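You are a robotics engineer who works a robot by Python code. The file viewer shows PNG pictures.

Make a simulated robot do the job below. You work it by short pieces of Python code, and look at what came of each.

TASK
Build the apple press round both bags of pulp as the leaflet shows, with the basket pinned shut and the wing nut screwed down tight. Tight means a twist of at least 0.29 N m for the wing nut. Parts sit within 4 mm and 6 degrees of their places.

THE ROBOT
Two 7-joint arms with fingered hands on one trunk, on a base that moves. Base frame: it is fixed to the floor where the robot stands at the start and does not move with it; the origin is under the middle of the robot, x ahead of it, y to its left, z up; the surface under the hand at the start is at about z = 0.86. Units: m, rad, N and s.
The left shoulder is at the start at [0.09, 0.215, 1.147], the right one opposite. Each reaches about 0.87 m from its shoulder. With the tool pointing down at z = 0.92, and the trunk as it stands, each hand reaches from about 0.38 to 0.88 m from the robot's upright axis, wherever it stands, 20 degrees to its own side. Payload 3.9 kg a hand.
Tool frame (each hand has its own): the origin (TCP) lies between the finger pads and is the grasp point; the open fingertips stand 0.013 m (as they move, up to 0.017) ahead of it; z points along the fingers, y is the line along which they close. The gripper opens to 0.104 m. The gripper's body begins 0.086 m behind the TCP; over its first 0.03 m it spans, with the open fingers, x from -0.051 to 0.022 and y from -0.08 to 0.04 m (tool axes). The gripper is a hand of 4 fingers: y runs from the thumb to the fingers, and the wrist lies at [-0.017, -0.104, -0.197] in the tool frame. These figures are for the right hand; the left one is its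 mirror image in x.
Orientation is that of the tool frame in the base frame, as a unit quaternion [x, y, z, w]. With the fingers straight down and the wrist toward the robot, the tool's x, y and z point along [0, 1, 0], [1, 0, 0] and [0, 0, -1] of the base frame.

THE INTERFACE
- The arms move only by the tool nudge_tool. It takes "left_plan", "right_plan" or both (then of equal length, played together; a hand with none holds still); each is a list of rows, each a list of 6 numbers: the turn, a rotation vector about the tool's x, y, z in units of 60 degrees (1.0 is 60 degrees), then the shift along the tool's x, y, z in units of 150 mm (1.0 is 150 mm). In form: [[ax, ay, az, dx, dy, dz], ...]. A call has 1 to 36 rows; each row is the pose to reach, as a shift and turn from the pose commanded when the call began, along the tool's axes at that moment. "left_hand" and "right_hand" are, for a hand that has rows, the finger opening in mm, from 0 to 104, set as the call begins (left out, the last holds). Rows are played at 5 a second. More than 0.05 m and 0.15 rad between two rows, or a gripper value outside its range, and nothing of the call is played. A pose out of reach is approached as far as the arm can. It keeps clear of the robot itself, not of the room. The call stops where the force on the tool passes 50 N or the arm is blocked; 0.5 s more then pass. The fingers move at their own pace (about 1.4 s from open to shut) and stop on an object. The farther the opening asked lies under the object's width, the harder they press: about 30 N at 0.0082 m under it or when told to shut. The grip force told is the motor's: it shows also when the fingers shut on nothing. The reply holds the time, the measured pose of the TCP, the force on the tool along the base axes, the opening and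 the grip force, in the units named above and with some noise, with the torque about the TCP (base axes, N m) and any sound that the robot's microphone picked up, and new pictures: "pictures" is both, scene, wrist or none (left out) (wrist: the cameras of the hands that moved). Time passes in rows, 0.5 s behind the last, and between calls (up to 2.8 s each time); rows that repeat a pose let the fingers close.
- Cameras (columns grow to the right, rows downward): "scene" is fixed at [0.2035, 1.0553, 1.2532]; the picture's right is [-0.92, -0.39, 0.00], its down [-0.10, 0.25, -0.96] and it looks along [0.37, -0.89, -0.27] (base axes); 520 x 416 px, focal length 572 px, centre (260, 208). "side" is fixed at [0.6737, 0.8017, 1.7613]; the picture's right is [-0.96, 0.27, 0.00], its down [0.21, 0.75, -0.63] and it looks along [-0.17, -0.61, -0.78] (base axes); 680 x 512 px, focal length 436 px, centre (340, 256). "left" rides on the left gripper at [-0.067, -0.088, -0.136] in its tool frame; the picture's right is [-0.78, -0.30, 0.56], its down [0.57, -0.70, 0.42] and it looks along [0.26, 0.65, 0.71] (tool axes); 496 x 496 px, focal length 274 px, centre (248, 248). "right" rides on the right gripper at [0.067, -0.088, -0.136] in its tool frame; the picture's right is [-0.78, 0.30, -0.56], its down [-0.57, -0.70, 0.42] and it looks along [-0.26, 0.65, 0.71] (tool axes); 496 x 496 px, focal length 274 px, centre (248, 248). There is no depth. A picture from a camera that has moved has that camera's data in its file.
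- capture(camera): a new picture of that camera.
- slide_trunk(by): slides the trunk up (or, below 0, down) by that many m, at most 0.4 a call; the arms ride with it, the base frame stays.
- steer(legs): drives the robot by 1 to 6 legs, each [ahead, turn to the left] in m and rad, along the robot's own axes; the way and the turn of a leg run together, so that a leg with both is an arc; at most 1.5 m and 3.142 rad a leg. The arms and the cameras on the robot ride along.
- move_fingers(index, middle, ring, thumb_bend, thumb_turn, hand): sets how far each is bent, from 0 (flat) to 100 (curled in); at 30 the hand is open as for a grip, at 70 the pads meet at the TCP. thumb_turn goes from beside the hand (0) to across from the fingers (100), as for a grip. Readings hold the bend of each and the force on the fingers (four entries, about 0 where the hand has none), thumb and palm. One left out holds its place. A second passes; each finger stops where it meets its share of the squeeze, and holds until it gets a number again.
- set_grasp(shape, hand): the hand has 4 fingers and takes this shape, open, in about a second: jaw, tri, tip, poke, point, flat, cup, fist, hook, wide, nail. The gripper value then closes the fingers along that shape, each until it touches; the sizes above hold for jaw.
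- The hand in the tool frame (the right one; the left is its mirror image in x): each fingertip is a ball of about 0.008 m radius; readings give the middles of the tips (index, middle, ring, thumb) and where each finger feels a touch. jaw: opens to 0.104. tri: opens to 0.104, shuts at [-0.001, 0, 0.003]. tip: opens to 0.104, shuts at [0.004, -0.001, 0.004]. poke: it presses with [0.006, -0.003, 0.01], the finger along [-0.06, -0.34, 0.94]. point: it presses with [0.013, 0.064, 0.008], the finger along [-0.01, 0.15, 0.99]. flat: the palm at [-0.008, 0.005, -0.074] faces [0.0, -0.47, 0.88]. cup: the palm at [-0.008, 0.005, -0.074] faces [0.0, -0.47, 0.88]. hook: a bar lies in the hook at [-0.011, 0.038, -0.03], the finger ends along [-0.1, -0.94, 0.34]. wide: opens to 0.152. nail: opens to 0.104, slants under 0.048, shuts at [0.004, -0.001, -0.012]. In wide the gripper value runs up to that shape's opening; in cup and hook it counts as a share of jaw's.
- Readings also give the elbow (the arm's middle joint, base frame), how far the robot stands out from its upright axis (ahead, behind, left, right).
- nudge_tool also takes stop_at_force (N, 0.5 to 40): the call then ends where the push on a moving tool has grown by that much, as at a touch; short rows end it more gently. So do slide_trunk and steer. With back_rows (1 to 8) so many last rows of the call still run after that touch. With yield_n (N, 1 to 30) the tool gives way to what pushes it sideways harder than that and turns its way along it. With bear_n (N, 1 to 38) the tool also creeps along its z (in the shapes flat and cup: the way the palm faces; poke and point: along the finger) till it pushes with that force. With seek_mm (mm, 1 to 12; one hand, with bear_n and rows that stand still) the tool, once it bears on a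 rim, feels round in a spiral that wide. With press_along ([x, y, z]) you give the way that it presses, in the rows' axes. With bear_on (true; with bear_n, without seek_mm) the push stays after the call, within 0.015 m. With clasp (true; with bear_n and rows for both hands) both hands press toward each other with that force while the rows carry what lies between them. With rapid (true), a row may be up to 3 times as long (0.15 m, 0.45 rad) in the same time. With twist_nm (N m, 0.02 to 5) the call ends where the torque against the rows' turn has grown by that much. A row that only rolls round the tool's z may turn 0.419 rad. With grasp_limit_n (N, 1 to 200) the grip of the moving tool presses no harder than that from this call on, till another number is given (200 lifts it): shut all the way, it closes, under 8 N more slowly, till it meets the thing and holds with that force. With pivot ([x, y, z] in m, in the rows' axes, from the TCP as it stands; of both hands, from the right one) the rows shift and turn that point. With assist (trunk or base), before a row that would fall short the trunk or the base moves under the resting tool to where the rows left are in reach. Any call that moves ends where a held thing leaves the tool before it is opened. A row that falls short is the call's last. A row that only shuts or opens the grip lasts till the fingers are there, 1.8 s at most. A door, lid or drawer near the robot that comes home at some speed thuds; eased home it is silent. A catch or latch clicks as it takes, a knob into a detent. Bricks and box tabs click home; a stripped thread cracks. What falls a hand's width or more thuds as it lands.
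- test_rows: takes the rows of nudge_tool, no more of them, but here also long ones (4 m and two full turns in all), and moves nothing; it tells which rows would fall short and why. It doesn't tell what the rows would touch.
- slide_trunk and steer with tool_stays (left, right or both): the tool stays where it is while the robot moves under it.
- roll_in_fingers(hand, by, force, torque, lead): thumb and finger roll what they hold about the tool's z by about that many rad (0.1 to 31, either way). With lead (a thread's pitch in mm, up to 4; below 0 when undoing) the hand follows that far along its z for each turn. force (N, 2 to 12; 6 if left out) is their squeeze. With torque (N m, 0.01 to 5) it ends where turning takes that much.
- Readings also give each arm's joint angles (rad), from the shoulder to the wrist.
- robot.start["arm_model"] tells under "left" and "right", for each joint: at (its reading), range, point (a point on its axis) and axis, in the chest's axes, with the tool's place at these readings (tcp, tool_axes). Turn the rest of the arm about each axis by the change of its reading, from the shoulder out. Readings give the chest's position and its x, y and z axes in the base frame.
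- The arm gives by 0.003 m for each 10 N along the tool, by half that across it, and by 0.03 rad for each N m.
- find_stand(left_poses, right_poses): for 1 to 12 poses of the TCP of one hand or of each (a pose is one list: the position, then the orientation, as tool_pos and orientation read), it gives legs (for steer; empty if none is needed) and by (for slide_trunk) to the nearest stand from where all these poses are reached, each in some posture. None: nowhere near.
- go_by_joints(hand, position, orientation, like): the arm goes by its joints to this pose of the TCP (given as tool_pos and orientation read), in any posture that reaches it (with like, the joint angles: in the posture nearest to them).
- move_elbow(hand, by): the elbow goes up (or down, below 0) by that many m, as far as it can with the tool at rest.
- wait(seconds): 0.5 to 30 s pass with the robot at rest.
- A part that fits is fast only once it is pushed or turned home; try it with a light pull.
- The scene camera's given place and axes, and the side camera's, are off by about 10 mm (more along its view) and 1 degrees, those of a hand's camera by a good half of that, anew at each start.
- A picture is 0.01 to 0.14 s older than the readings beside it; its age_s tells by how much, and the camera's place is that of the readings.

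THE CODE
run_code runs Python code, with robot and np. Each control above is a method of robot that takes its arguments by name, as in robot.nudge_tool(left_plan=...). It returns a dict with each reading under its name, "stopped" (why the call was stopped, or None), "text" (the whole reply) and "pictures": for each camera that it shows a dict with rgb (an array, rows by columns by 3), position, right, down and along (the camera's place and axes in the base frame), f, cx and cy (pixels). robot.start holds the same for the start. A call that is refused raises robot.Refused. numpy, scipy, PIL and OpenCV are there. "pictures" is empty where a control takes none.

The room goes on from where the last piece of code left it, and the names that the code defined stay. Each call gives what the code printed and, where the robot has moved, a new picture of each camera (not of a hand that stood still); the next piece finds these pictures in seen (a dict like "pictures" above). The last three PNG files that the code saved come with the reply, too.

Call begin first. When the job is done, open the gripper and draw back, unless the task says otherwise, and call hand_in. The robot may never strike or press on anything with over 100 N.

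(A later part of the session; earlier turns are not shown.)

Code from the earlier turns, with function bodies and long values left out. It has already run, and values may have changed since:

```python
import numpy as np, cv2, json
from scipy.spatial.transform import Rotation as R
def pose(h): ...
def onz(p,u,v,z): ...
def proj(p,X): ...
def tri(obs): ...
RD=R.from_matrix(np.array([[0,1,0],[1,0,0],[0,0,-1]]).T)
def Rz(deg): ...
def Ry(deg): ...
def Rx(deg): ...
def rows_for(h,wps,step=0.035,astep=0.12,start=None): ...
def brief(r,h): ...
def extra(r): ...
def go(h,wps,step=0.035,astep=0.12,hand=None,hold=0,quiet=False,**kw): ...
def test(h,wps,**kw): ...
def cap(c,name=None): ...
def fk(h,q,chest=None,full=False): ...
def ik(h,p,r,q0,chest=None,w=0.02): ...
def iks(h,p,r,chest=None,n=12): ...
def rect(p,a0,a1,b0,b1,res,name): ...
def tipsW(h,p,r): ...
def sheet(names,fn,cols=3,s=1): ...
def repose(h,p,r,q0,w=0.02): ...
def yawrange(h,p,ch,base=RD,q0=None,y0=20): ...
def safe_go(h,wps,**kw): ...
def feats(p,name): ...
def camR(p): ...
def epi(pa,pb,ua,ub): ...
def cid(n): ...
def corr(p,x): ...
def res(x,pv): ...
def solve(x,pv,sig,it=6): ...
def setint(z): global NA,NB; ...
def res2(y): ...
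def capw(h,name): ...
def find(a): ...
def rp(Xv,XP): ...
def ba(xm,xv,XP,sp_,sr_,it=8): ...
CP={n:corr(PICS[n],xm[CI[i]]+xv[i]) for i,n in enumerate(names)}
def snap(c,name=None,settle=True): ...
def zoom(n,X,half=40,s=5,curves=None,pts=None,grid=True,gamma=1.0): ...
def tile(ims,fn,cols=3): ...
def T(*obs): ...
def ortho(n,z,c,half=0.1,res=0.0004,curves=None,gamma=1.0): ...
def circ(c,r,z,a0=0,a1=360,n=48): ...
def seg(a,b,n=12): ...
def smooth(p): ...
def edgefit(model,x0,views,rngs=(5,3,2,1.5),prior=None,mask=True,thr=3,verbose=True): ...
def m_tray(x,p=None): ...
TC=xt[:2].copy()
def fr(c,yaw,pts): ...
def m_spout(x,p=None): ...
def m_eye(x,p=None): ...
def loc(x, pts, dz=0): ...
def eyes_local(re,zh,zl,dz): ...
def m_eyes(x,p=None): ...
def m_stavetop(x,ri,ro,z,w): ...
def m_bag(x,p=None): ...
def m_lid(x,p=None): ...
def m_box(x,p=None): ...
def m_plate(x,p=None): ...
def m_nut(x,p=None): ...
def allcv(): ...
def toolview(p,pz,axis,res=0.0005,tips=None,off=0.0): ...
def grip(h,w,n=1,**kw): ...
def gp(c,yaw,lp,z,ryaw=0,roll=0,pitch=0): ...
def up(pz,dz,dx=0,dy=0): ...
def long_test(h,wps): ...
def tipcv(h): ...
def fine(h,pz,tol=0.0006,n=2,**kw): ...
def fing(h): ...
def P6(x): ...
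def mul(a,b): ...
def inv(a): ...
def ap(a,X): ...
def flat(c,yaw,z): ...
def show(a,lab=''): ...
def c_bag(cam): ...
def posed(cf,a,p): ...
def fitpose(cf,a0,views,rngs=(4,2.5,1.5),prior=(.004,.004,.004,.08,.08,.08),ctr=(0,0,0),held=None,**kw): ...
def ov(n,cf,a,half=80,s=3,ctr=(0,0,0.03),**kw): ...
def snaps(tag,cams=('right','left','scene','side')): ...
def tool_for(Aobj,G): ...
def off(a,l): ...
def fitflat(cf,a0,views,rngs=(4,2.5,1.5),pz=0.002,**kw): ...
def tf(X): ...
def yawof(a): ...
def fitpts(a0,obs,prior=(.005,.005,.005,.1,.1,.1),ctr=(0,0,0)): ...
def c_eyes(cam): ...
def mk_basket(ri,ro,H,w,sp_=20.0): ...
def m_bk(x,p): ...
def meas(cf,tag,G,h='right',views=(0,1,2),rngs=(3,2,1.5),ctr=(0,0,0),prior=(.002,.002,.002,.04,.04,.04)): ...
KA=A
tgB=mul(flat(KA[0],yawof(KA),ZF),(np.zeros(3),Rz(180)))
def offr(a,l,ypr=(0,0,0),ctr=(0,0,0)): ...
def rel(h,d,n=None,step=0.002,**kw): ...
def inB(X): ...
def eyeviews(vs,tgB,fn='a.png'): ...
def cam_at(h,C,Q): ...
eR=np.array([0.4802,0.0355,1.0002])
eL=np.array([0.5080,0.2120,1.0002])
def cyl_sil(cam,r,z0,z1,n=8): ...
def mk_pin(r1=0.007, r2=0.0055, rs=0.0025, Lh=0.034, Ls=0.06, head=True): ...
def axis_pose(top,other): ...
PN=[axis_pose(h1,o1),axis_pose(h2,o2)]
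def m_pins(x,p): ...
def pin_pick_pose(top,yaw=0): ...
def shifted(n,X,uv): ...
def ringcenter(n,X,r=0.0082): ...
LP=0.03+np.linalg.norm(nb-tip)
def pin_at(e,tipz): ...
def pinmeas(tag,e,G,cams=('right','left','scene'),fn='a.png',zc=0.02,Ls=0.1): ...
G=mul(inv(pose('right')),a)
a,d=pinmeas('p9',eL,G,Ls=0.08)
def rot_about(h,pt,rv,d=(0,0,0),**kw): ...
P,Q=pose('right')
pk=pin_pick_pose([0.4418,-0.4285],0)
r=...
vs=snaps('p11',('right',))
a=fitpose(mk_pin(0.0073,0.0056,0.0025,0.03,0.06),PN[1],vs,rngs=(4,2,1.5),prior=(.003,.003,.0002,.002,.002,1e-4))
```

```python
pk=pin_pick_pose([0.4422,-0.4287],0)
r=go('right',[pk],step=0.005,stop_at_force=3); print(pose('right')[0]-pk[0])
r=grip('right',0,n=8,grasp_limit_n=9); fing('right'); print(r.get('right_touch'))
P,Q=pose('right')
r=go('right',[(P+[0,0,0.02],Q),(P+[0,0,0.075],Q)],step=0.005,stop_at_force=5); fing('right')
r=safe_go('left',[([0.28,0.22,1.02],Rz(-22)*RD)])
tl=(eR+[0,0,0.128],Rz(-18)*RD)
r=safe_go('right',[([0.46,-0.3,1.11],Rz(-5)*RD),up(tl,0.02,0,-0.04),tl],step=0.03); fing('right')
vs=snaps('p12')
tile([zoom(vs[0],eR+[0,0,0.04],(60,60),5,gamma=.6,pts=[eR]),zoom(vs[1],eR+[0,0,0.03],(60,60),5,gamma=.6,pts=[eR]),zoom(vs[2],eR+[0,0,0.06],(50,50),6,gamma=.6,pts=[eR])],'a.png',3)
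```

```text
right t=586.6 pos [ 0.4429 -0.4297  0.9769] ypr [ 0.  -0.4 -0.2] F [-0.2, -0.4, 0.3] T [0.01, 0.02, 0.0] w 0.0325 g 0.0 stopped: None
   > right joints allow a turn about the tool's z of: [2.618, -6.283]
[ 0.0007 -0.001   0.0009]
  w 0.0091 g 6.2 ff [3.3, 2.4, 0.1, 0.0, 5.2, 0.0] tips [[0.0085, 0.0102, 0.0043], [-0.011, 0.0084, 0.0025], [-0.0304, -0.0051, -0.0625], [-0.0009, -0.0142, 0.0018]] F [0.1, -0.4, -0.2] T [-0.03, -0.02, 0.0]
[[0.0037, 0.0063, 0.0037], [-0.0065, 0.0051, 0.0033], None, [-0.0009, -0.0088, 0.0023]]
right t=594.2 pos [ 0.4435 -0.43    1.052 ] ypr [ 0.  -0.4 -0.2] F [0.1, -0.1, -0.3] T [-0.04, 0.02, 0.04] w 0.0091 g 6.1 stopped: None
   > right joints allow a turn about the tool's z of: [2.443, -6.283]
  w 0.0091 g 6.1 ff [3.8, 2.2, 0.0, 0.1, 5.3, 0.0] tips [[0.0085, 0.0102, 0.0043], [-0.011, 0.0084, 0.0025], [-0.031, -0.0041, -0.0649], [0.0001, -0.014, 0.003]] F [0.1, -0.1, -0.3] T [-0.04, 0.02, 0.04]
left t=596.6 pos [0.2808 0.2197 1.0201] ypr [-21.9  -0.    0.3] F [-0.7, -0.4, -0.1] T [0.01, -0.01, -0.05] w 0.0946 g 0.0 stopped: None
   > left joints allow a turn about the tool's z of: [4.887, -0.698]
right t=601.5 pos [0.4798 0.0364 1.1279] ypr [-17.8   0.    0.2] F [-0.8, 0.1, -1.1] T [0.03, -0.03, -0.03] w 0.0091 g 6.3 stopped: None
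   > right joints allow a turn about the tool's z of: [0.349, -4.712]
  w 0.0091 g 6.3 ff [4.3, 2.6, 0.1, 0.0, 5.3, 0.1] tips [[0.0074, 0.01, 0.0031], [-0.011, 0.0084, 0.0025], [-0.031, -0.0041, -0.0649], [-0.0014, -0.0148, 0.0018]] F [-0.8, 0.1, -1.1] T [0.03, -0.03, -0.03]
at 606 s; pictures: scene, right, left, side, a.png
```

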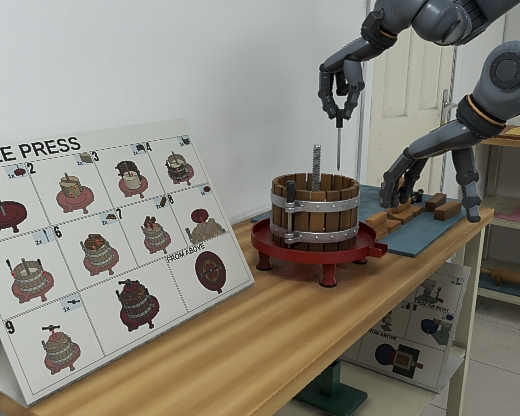

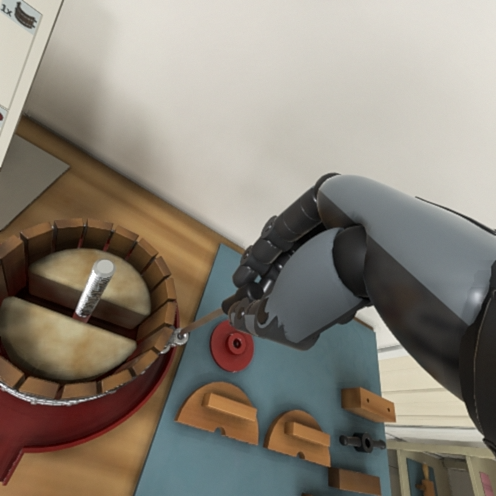

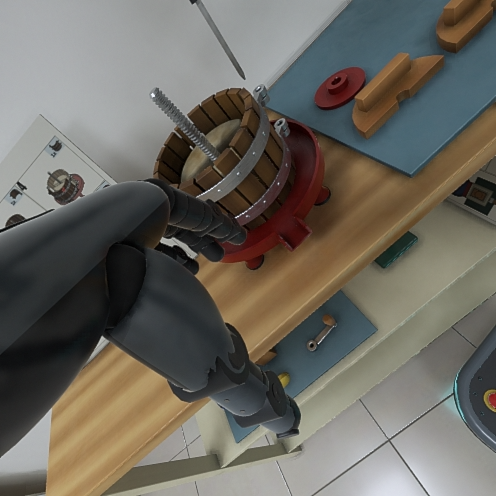

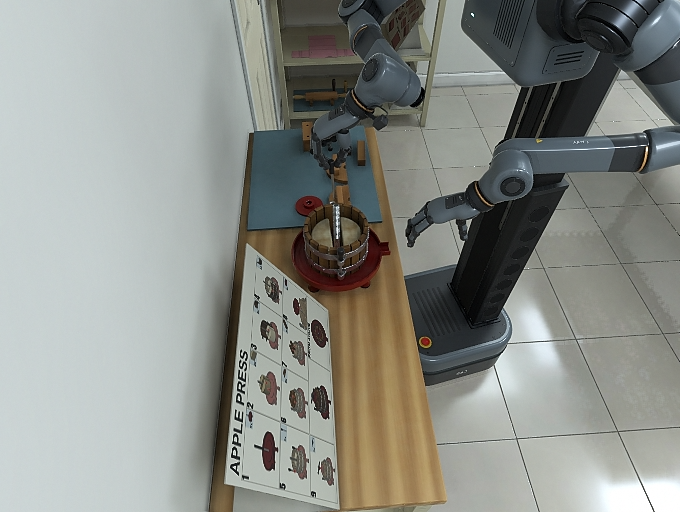

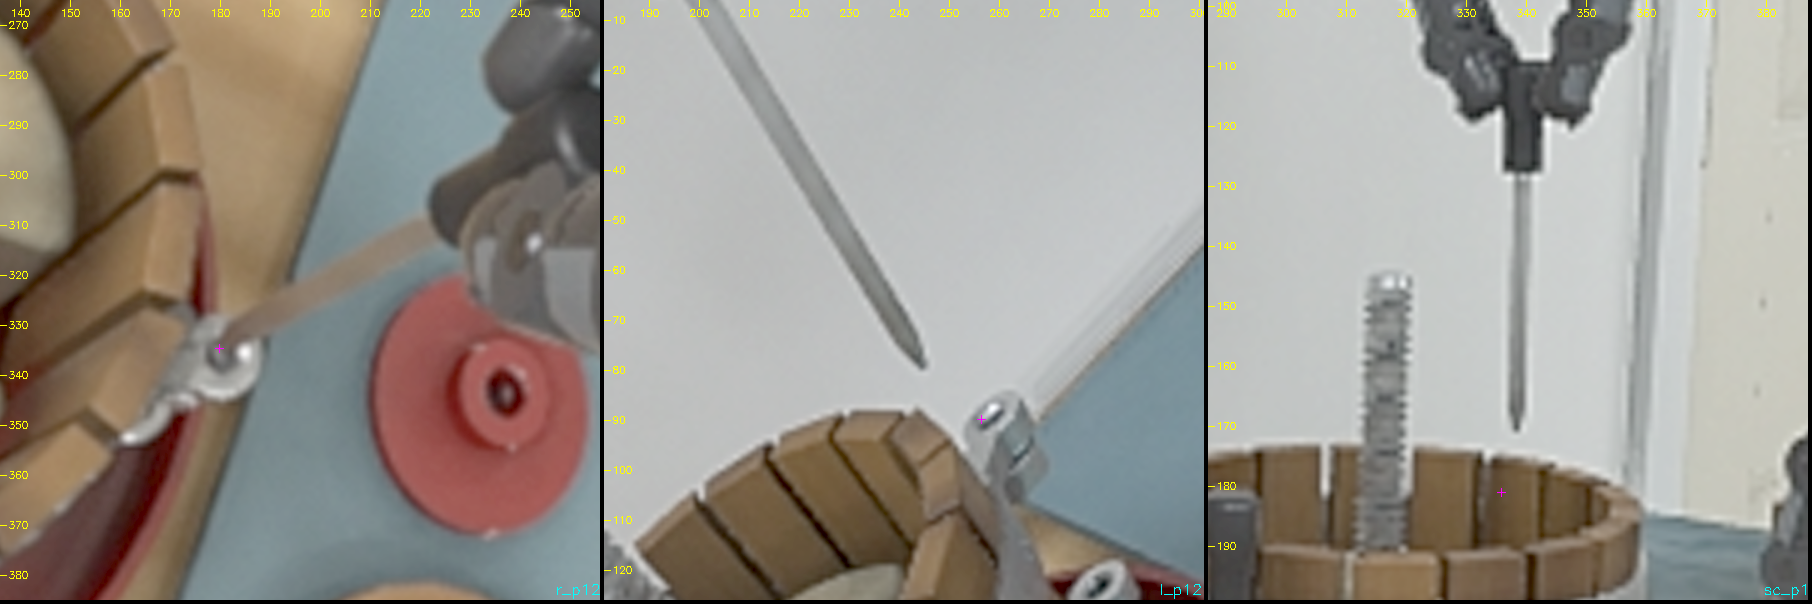

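```python
print([ringcenter(n,eR) for n in vs[:2]])
eR2=T((vs[0],180.4,335.8),(vs[1],257.8,88.9))
ns=[shifted(vs[0],eR,(180.4,335.8)),shifted(vs[1],eR,(257.8,88.9)),vs[2]]
tip=T((ns[0],180.5,333.6),(ns[1],245.2,80),(ns[2],338.3,171.2))
a=axis_pose(pose('right')[0]+[0,0,0.002],tip)
cf=mk_pin(0.0073,0.0056,0.0025,0.03,0.1,head=False)
a=fitpose(cf,a,ns,rngs=(3,2,1.5),prior=(.0015,.0015,.001,.02,.02,1e-4),mask=False); show(a)
print('tip-eye',ap(a,np.array([0,0,-LP]))-eR,'top in tool',ap(inv(pose('right')),a[0]))
G=mul(inv(pose('right')),a)
r=go('right',[tool_for(pin_at(eR,0.008),G)],step=0.003); show(mul(pose('right'),G))
a,d=pinmeas('p13',eR,G,('right','left'))
```

```text
[array([180.6112, 336.2049]), array([257.9302,  89.5914])]
[0.4792 0.0344 1.0001] [(0.3, 0.2), (-0.2, 0.3)]
r_p12 shift [0.4935 1.0384]
l_p12 shift [ 1.2851 -0.9524]
[0.4754 0.0439 1.0213] [(-0.9, 1.0), (0.3, -1.0), (-0.6, -0.0)]
fit [ 0.0006  0.0007  0.0014  0.0073  0.0121 -0.    ] n 116 med 0.26
 [0.4805 0.0369 1.1315] ypr [0.1 3.1 4.4]
tip-eye [-0.0056  0.0099  0.0211] top in tool [ 0.0008  0.0004 -0.0035]
right t=609.1 pos [0.4793 0.0341 1.1147] ypr [-17.6  -3.9  -3.2] F [-0.2, 0.6, 0.7] T [0.0, 0.01, -0.04] w 0.0091 g 6.2 stopped: None
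   > right joints allow a turn about the tool's z of: [1.047, -4.887]
 [0.4798 0.035  1.1181] ypr [0.1 0.3 0. ]
r_p13 shift [2.2253 1.2501]
l_p13 shift [ 1.5337 -0.3118]
fit [ 0.0002  0.0004 -0.0001 -0.0502 -0.0273  0.    ] n 88 med 0.09
 [0.4801 0.0356 1.1178] ypr [ 0.1 -1.3 -2.8]
tip-eye [ 0.0024 -0.0054  0.0072]
at 612 s; pictures: scene, right, side, a.png
```

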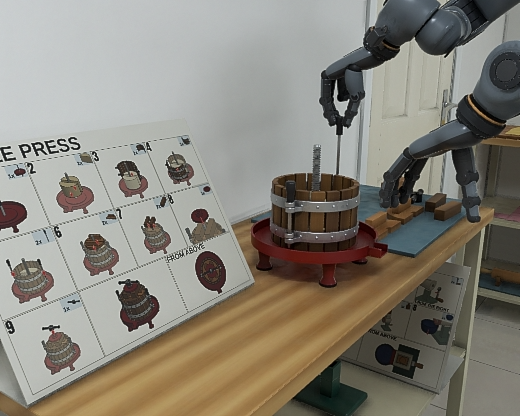

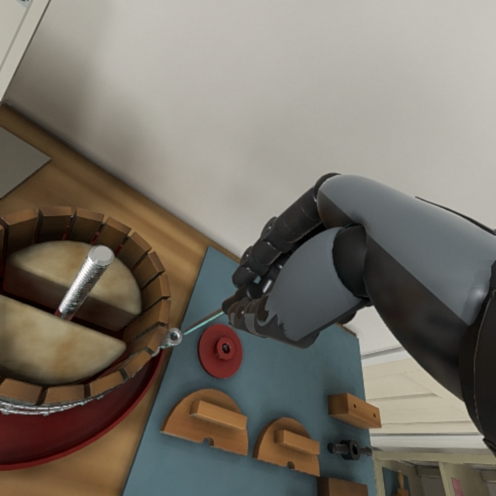

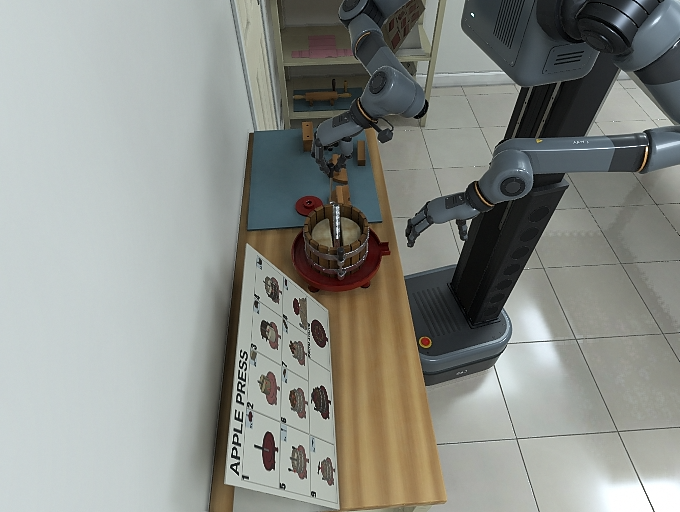

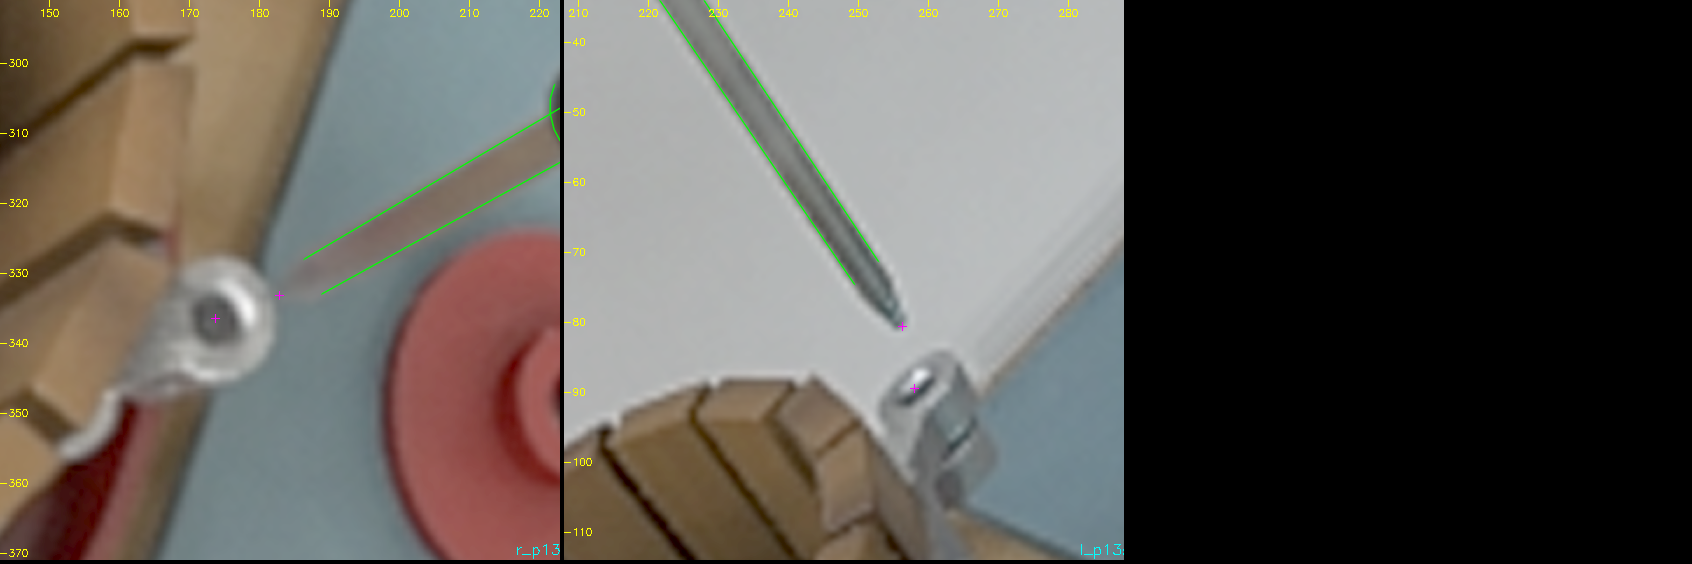

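```python
eR=np.array([0.4795,0.0347,1.0002])
def pinmeas2(tag,e,a0,Ls=0.1,zc=0.02):
    vs=snaps(tag,('right','left','scene'))
    ns=[shifted(n,e,ringcenter(n,e)) for n in vs[:2]]+[shifted(vs[2],e,proj(CP[vs[2]],e)[0]+[0.5,-0.3])]
    cf=mk_pin(0.0073,0.0056,0.0025,0.03,Ls,head=False)
    a=fitpose(cf,a0,ns,rngs=(3,2,1.5),prior=(.0015,.0015,.001,.02,.02,1e-4),mask=False)
    tip=ap(a,np.array([0,0,-LP])); show(a); print('tip-eye',tip-e)
    tile([zoom(n,e+[0,0,zc],(40,40),7,gamma=.6,pts=[e,tip],curves=[c for c in posed(cf,a,CP[n]) if c is not None]) for n in ns],'a.png',3)
    return a,tip-e
a,d=pinmeas2('p14',eR,a); fing('right')
```

```text
r_p14 shift [0.9643 0.6843]
l_p14 shift [0.8587 0.0452]
sc_p14 shift [ 0.5 -0.3]
fit [-0.0002 -0.001  -0.0002  0.0078  0.0137 -0.    ] n 133 med 0.24
 [0.48   0.0346 1.1177] ypr [ 0.1 -0.5 -2.4]
tip-eye [ 0.0014 -0.0048  0.007 ]
  w 0.0062 g 5.9 ff [3.8, 2.8, 0.1, 0.1, 5.0, 0.0] tips [[0.0085, 0.0108, 0.0039], [-0.0104, 0.0082, 0.0049], [-0.031, -0.0041, -0.0649], [-0.001, -0.0152, 0.0028]] F [0.7, -0.3, -0.4] T [0.03, -0.01, -0.03]
at 617 s; pictures: scene, side, a.png
```

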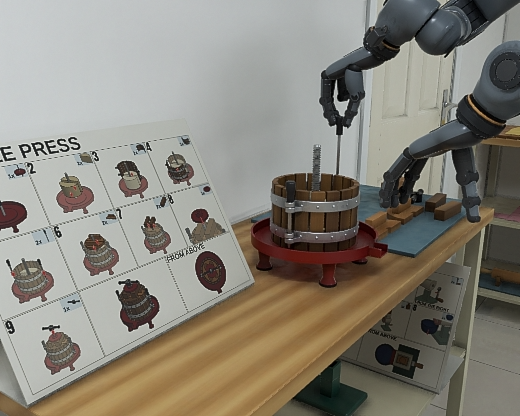

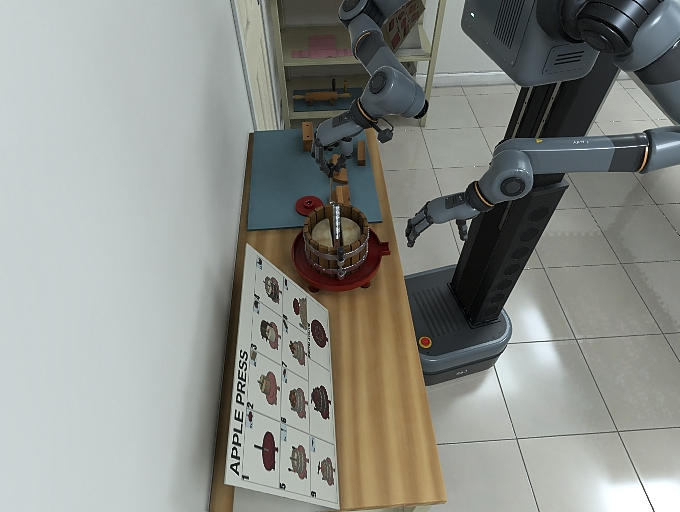

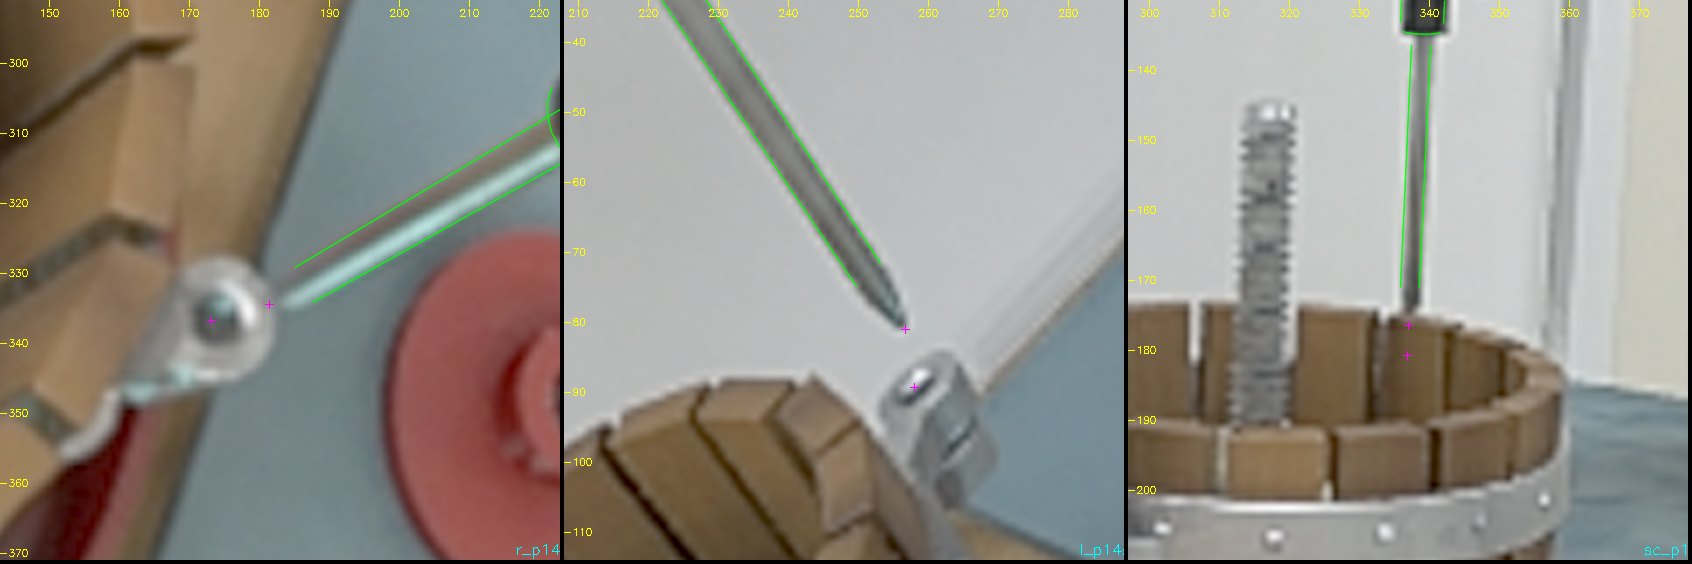

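```python
r=grip('right',0,n=6,grasp_limit_n=12); fing('right')
a,d=pinmeas2('p15',eR,a)
def pin_fix(a,e,tipz):
    P,Q=pose('right'); G=mul(inv((P,Q)),a)
    z=a[1].apply([0,0,1]); ax=np.cross(z,[0,0,1]); rr=R.from_rotvec(ax)
    tgt=(np.array([e[0],e[1],e[2]+tipz+LP]),rr*a[1])
    go('right',[tool_for(tgt,G)],step=0.002,astep=0.01,quiet=True); return tgt
a=pin_fix(a,eR,0.005)
a,d=pinmeas2('p16',eR,a); fing('right')
```

```text
w 0.0071 g 8.2 ff [5.4, 2.9, 0.1, 0.0, 6.8, 0.0] tips [[0.0077, 0.0087, 0.0041], [-0.0104, 0.0082, 0.0049], [-0.031, -0.0041, -0.0649], [0.0005, -0.0146, 0.003]] F [-0.5, -0.2, -0.8] T [0.04, 0.02, 0.04]
r_p15 shift [1.3795 0.5804]
l_p15 shift [0.9063 0.006 ]
sc_p15 shift [ 0.5 -0.3]
fit [-0.0004  0.0001  0.0004  0.0227  0.0066  0.    ] n 133 med 0.24
 [0.4796 0.0347 1.1181] ypr [ 0.1 -0.1 -1.1]
tip-eye [ 0.0003 -0.0021  0.0073]
r_p16 shift [0.3878 0.751 ]
l_p16 shift [0.7136 0.1143]
sc_p16 shift [ 0.5 -0.3]
fit [ 0.0003 -0.      0.0006 -0.0197 -0.0073  0.    ] n 132 med 0.22
 [0.4798 0.0347 1.1164] ypr [ 0.1 -0.4 -1.1]
tip-eye [ 0.0011 -0.0022  0.0056]
  w 0.0072 g 8.4 ff [5.2, 3.5, 0.0, 0.0, 7.2, 0.0] tips [[0.0077, 0.0087, 0.0041], [-0.0109, 0.0076, 0.0044], [-0.031, -0.0041, -0.0649], [0.0005, -0.0146, 0.003]] F [-0.2, -0.3, -0.9] T [0.0, 0.0, -0.01]
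at 629 s; pictures: scene, side, a.png
```

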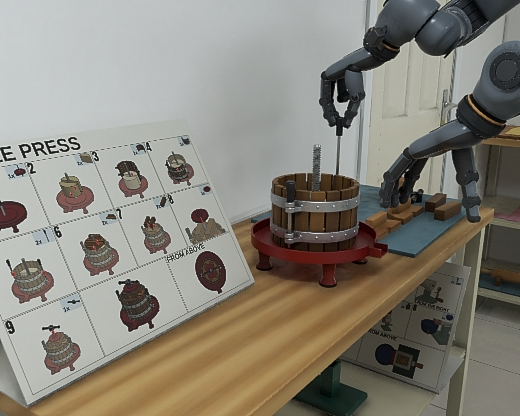

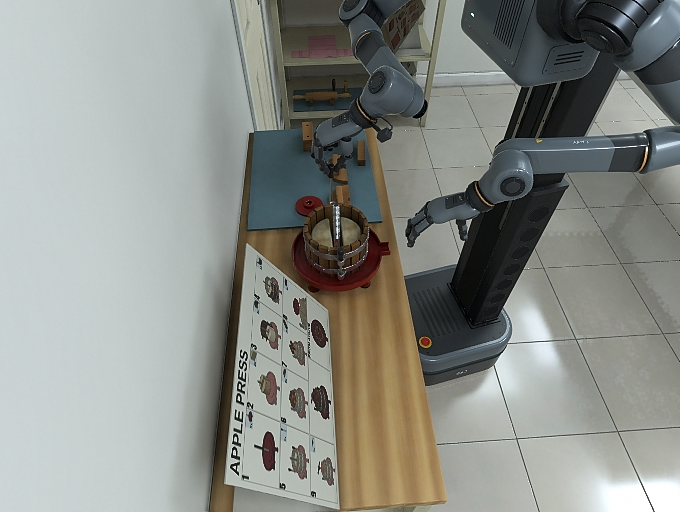

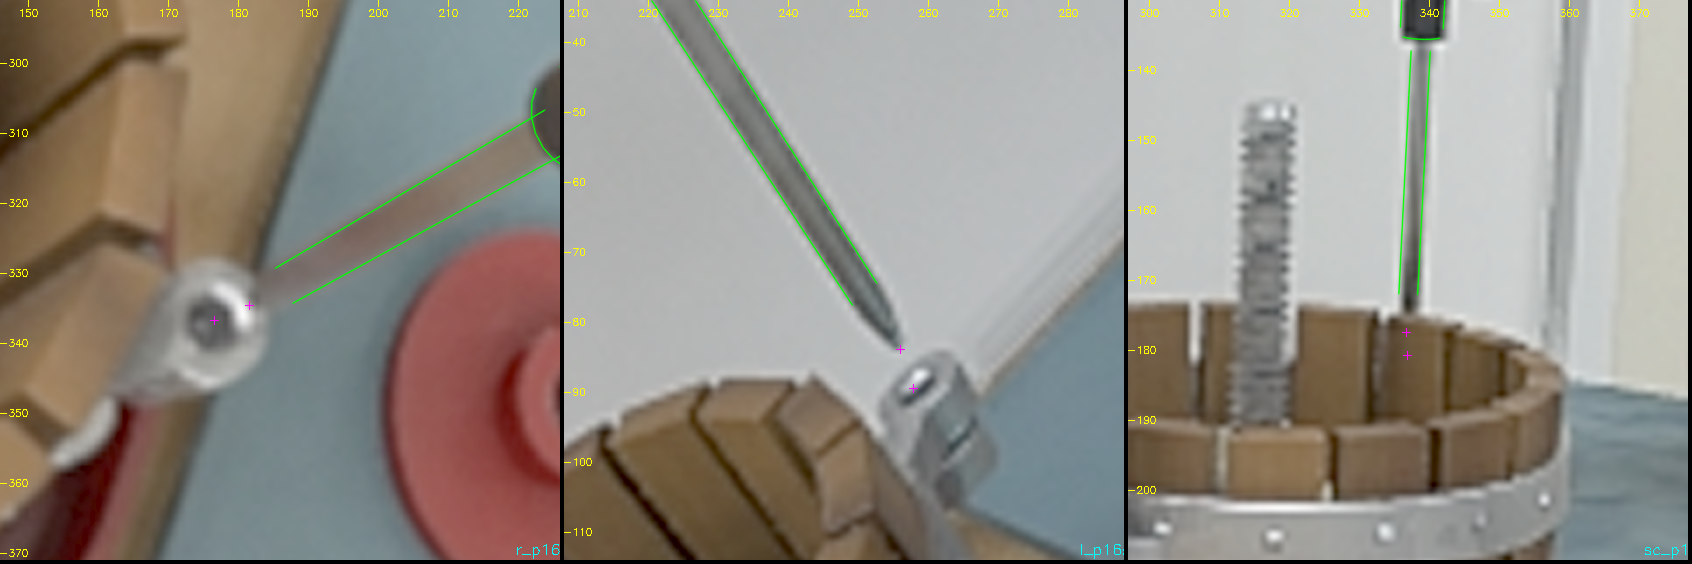

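```python
r=rel('right',[-0.001,0.0021,-0.003],n=3,quiet=True)
a=(a[0]+[-0.001,0.0021,-0.003],a[1])
a,d=pinmeas2('p17',eR,a)
if np.hypot(*d[:2])<0.0012:
    r=rel('right',[-d[0],-d[1],-0.002],n=2,quiet=True)
    r=rel('right',[0,0,-0.023],step=0.001,stop_at_force=3.5); fing('right')
    a,d=pinmeas2('p18',eR,(a[0]+[0,0,-0.025],a[1]),Ls=0.08)
```

```text
r_p17 shift [1.37   0.4495]
l_p17 shift [0.51   0.6916]
sc_p17 shift [ 0.5 -0.3]
fit [-0.0003 -0.0001 -0.0001 -0.0065  0.001  -0.    ] n 129 med 0.25
 [0.4785 0.0367 1.1133] ypr [ 0.1 -0.4 -1.5]
tip-eye [-0.0003 -0.0009  0.0025]
right t=641.9 pos [0.4804 0.0388 1.0845] ypr [-17.8  -3.7  -2.4] F [0.4, -0.3, 0.3] T [0.03, -0.01, -0.01] w 0.0074 g 7.9 stopped: None
   > right joints allow a turn about the tool's z of: [1.047, -1.745]
  w 0.0074 g 7.9 ff [5.2, 3.6, 0.0, 0.0, 7.2, 0.1] tips [[0.0077, 0.0087, 0.0041], [-0.0108, 0.007, 0.0027], [-0.031, -0.0041, -0.0649], [0.0005, -0.0146, 0.003]] F [0.4, -0.3, 0.3] T [0.03, -0.01, -0.01]
r_p18 shift [ 0.8268 -1.1155]
l_p18 shift [-0.0473  1.6191]
sc_p18 shift [ 0.5 -0.3]
fit [-0.0007  0.001   0.     -0.038  -0.0542 -0.    ] n 131 med 0.24
 [0.4779 0.0377 1.0883] ypr [ 0.2 -3.5 -3.7]
tip-eye [ 0.0051 -0.0041 -0.0221]
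at 645 s; pictures: scene, right, side, a.png
```

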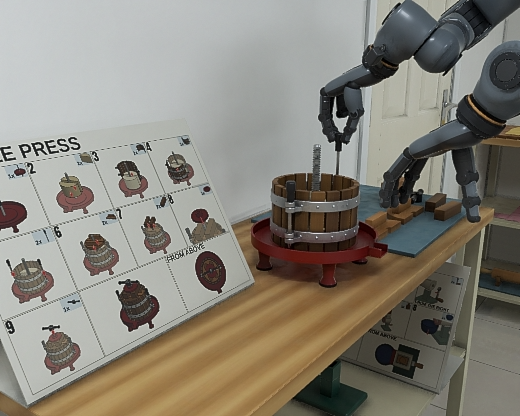

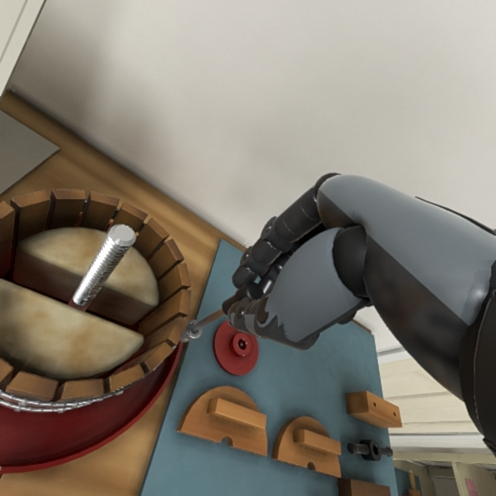

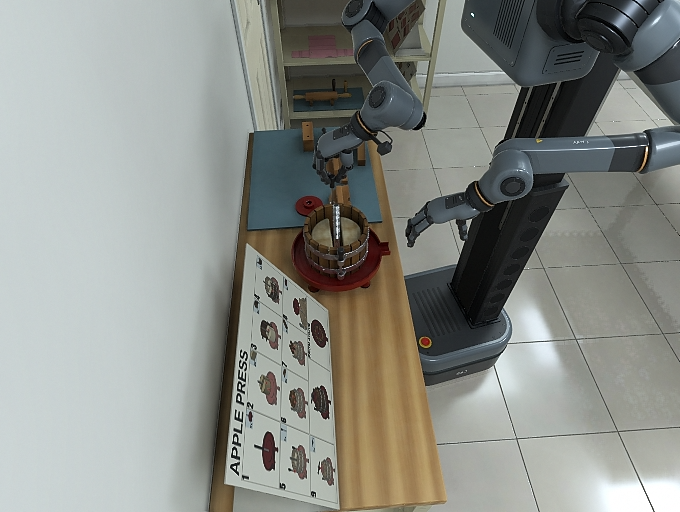

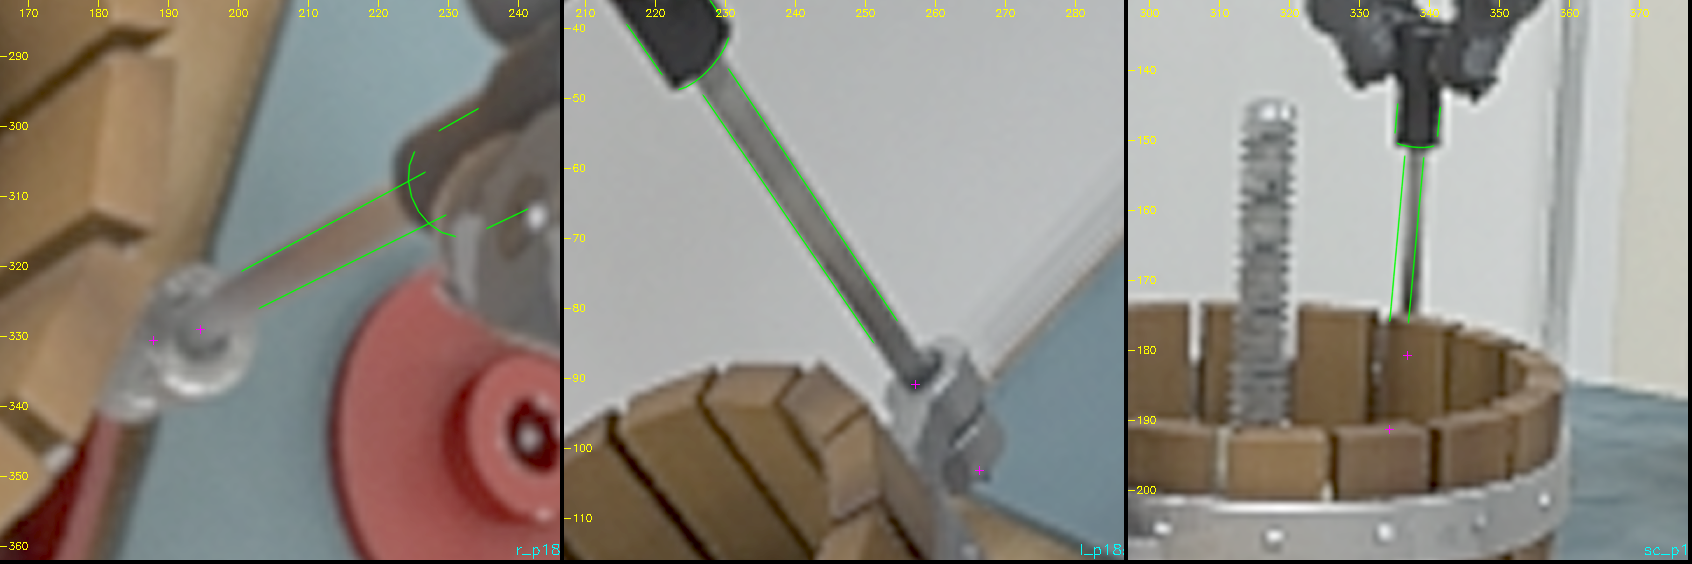

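```python
def pinfit_fixed(tag,e,a0,Ls,sh=((1.0,0.6),(0.7,0.3),(0.5,-0.3))):
    ns=[shifted(n+'_'+tag,e,proj(CP[n+'_'+tag],e)[0]+s) for n,s in zip(('r','l','sc'),sh)]
    cf=mk_pin(0.0073,0.0056,0.0025,0.03,Ls,head=False)
    a=fitpose(cf,a0,ns,rngs=(2.5,2,1.5),prior=(.0015,.0015,.001,.02,.02,1e-4),mask=False)
    z=a[1].apply([0,0,1]); show(a); print('axis at eye',a[0]-z*(a[0][2]-e[2])/z[2]-e,'top',a[0]-e)
    tile([zoom(n,e+[0,0,0.01],(40,40),7,gamma=.6,pts=[e],curves=[c for c in posed(cf,a,CP[n]) if c is not None]) for n in ns],'a.png',3)
    return a
a=pinfit_fixed('p18',eR,axis_pose(np.array([0.4795,0.0375,1.0885]),eR),0.08)
```

```text
r_p18 shift [1.  0.6]
l_p18 shift [0.7 0.3]
sc_p18 shift [ 0.5 -0.3]
fit [ 0.0006  0.0005 -0.0004  0.0033  0.0094 -0.    ] n 129 med 0.24
 [0.4801 0.038  1.088 ] ypr [-0.   0.5 -1.6]
axis at eye [-0.0003  0.0008  0.    ] top [0.0006 0.0033 0.0878]
at 645 s; pictures: a.png
```

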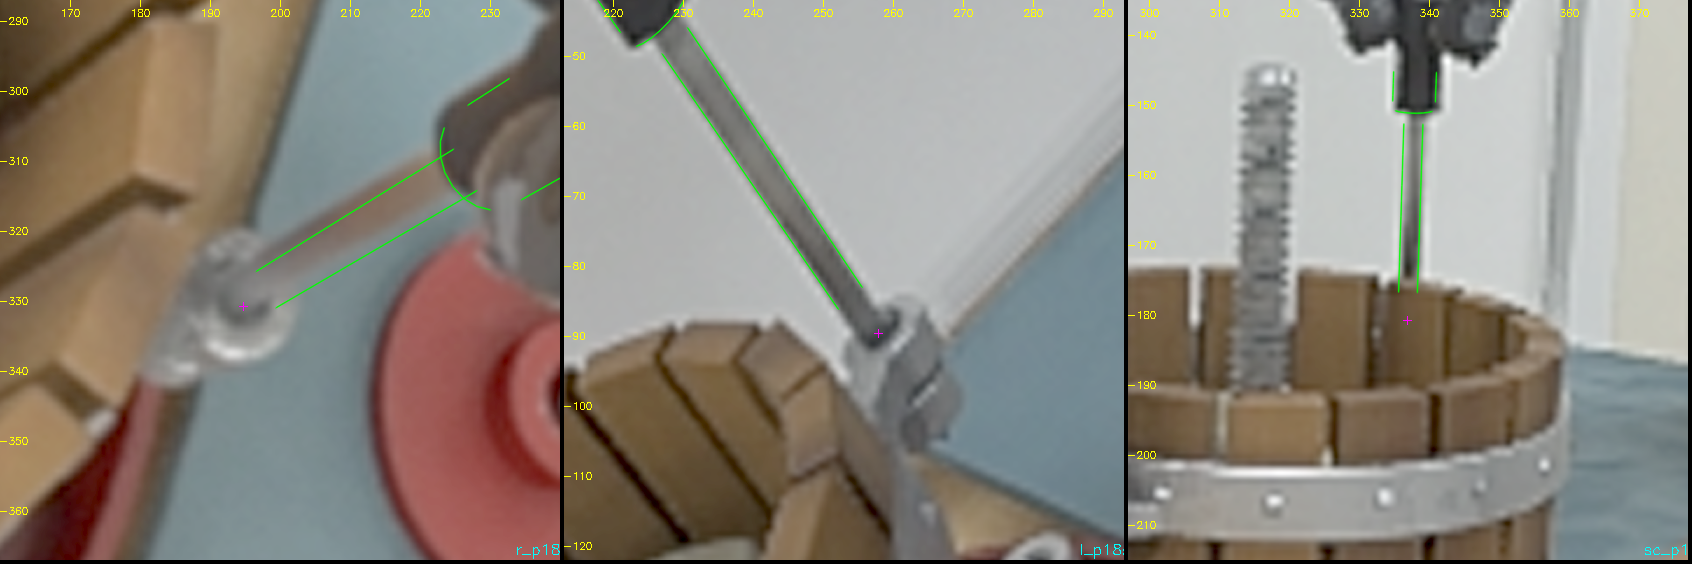

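```python
r=rot_about('right',eR,np.radians([1.6,-0.5,0]),(0,-0.0008,0),step=0.001,quiet=True)
r=rel('right',[0,0,-0.025],step=0.002,stop_at_force=3.5)
if not r['stopped']: r=rel('right',[0,0,-0.032],step=0.001,stop_at_force=3.5)
fing('right')
vs=snaps('p19',('right','left','scene'))
tile([zoom(vs[0],eR+[0,0,-0.01],(50,50),6,gamma=.6,pts=[eR]),zoom(vs[1],eR+[0,0,-0.02],(50,50),6,gamma=.6,pts=[eR]),zoom(vs[2],eR+[0,0,0.02],(50,50),6,gamma=.6,pts=[eR])],'a.png',3)
```

```text
right t=652.0 pos [0.4786 0.0346 1.0596] ypr [-18.1  -3.4  -0.5] F [0.1, -0.6, -1.2] T [0.0, 0.02, -0.03] w 0.0074 g 8.3 stopped: None
   > right joints allow a turn about the tool's z of: [1.047, -1.92]
right t=659.3 pos [0.4782 0.0345 1.0287] ypr [-18.1  -3.4  -0.5] F [-0.3, -0.5, -0.8] T [-0.03, 0.03, -0.04] w 0.0074 g 8.3 stopped: None
   > right joints allow a turn about the tool's z of: [1.222, -4.363]
  w 0.0074 g 8.3 ff [5.5, 3.7, 0.0, 0.0, 7.0, 0.0] tips [[0.0077, 0.0087, 0.0041], [-0.0108, 0.007, 0.0027], [-0.031, -0.0041, -0.0649], [0.0005, -0.0146, 0.003]] F [-0.3, -0.5, -0.8] T [-0.03, 0.03, -0.04]
at 663 s; pictures: scene, right, side, a.png
```

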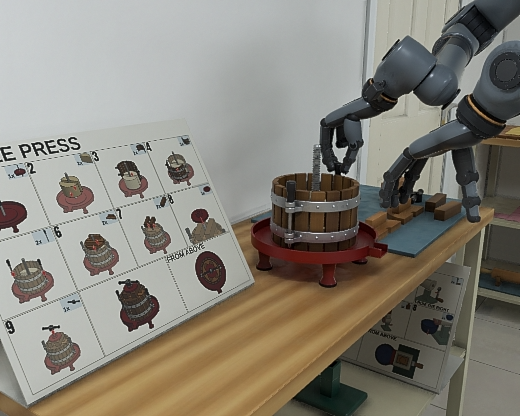

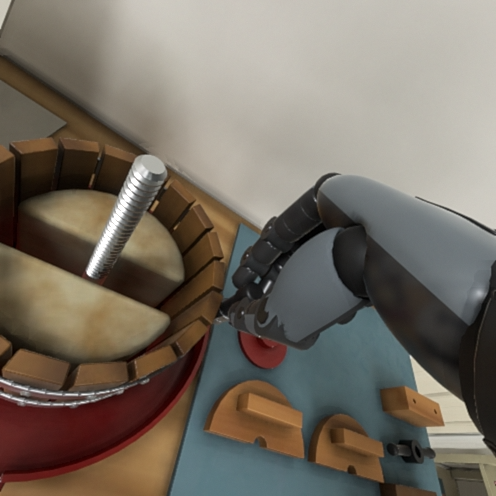

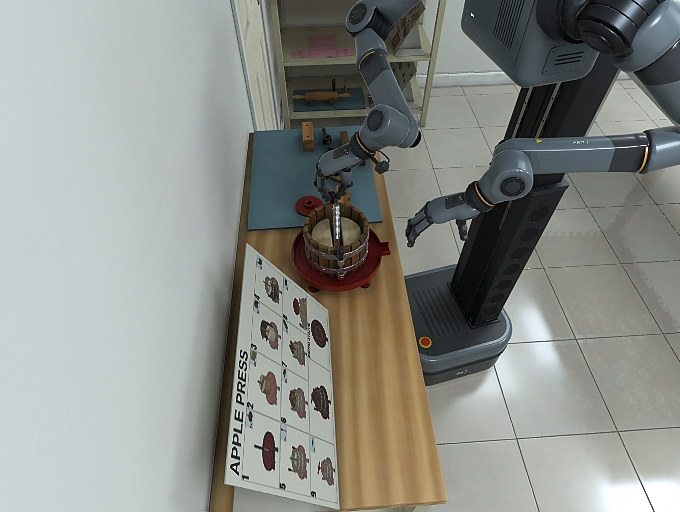

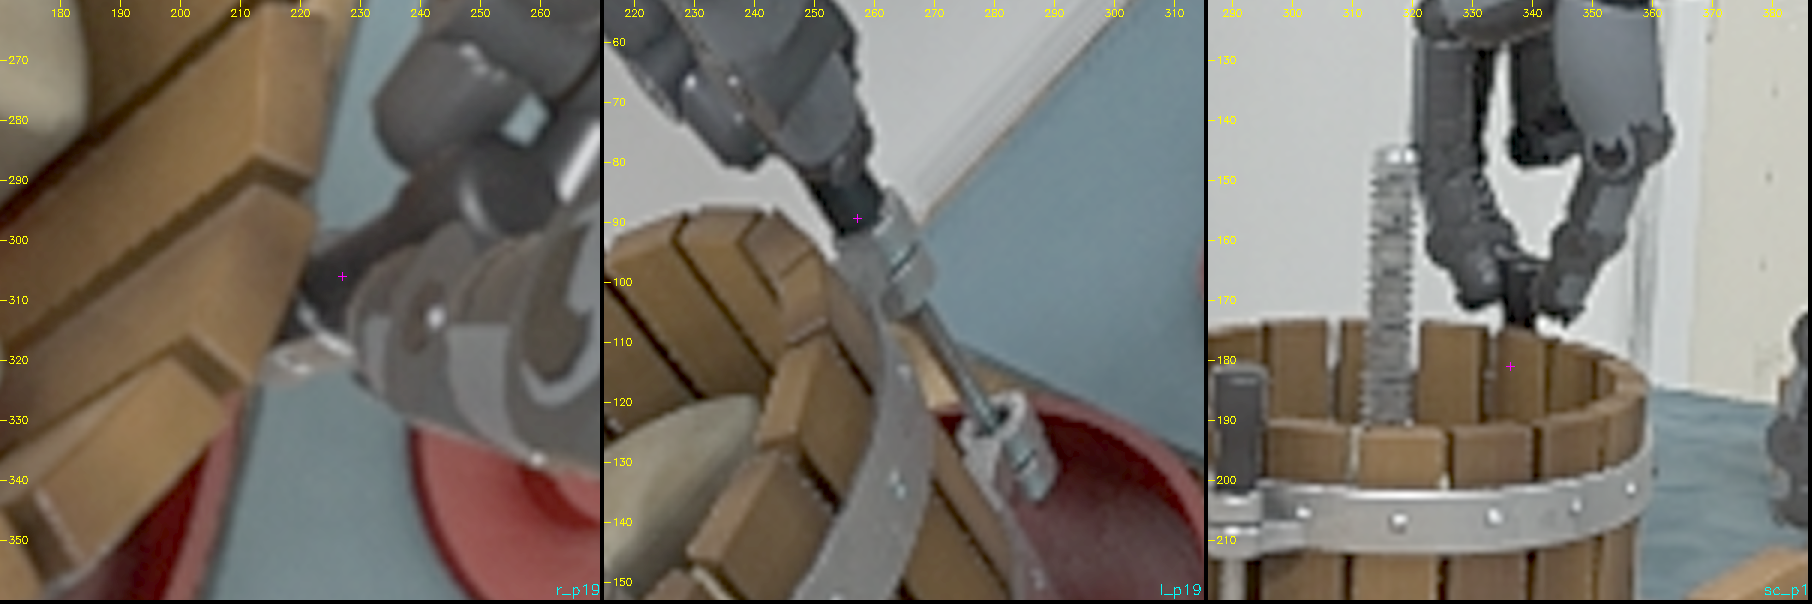

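```python
r=grip('right',22,n=4); fing('right')
r=rel('right',[0,0,0.04],step=0.006,quiet=True)
r=safe_go('left',[([0.34,0.40,1.10],Rz(-30)*RD),([0.46,0.40,1.17],Rz(-45)*RD)],quiet=True)
r=safe_go('right',[([0.49,0.0,1.12],Rz(0)*RD),([0.53,0.05,1.14],Rz(15)*RD)]); v1=snaps('c1')
r=safe_go('right',[([0.47,-0.03,1.12],Rz(45)*RD)]); v2=snaps('c2',('right',))
def c_top(cam):
    out=[]
    for i in range(9):
        Q=Rz(19.8*(i-4))
        for r_ in (0.0664,0.075): out.append(Q.apply(seg([r_,-.008,0.1043],[r_,.008,0.1043],5)))
    out.append(circ([0,0.089],0.0082,0.0887,n=16)); return out
def c_tray(cam): return [circ([0,0],0.1094,0.9254,n=72),circ([0,0],0.0055,1.0795,n=16)]
for n in (v1[0],v1[1],v2[0]):
    a1=fitflat(c_top,KA,[n],rngs=(3,2,1.5),pz=1e-4,verbose=False); a2=fitflat(c_top,tgB,[n],rngs=(3,2,1.5),pz=1e-4,verbose=False)
    t_=edgefit(lambda x,p:[circ(x[:2],0.1094,0.9254,n=72)],TC,[n],rngs=(2,1.5),verbose=False)
    print(n,'tray',t_); show(a1,' rear'); show(a2,' front')
tile([zoom(n,[*TC,0.99],110,3,gamma=.7,curves=posed(c_top,a1,CP[n])+posed(c_top,a2,CP[n])+c_tray(0)) for n in (v1[0],v2[0])],'a.png',2)
```

```text
w 0.0217 g 0.1 ff [0.1, 0.0, 0.1, 0.0, 0.0, 0.1] tips [[0.0084, 0.0192, 0.0039], [-0.0107, 0.0184, 0.0039], [-0.0294, -0.0066, -0.0548], [-0.0003, -0.0199, 0.0029]] F [0.2, 0.4, -1.0] T [-0.03, 0.01, 0.01]
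right t=675.4 pos [0.529  0.0506 1.1389] ypr [15.  -0.  -0.3] F [-1.6, -0.1, 0.6] T [-0.01, -0.02, 0.04] w 0.0217 g 0.1 stopped: None
   > right joints allow a turn about the tool's z of: [1.92, -3.84]
right t=681.6 pos [ 0.4706 -0.0314  1.1207] ypr [45.  -0.2 -0.3] F [-0.1, -0.1, 0.1] T [0.01, 0.01, -0.03] w 0.0217 g 0.1 stopped: None
   > right joints allow a turn about the tool's z of: [2.094, -3.665]
r_c1 tray [0.4925 0.1231]
 rear [0.4923 0.1229 0.911 ] ypr [-9.7  0.4 -0. ]
 front [0.4936 0.1219 0.911 ] ypr [171.5  -0.   -0. ]
l_c1 tray [0.4925 0.1233]
 rear [0.4914 0.1237 0.911 ] ypr [-10.5   0.4  -0.1]
 front [0.4926 0.1224 0.911 ] ypr [172.3   0.    0. ]
r_c2 tray [0.4924 0.124 ]
 rear [0.4932 0.125  0.911 ] ypr [-10.    0.4  -0. ]
 front [0.4932 0.1235 0.911 ] ypr [172.5   0.   -0. ]
at 684 s; pictures: scene, right, left, side, a.png
```

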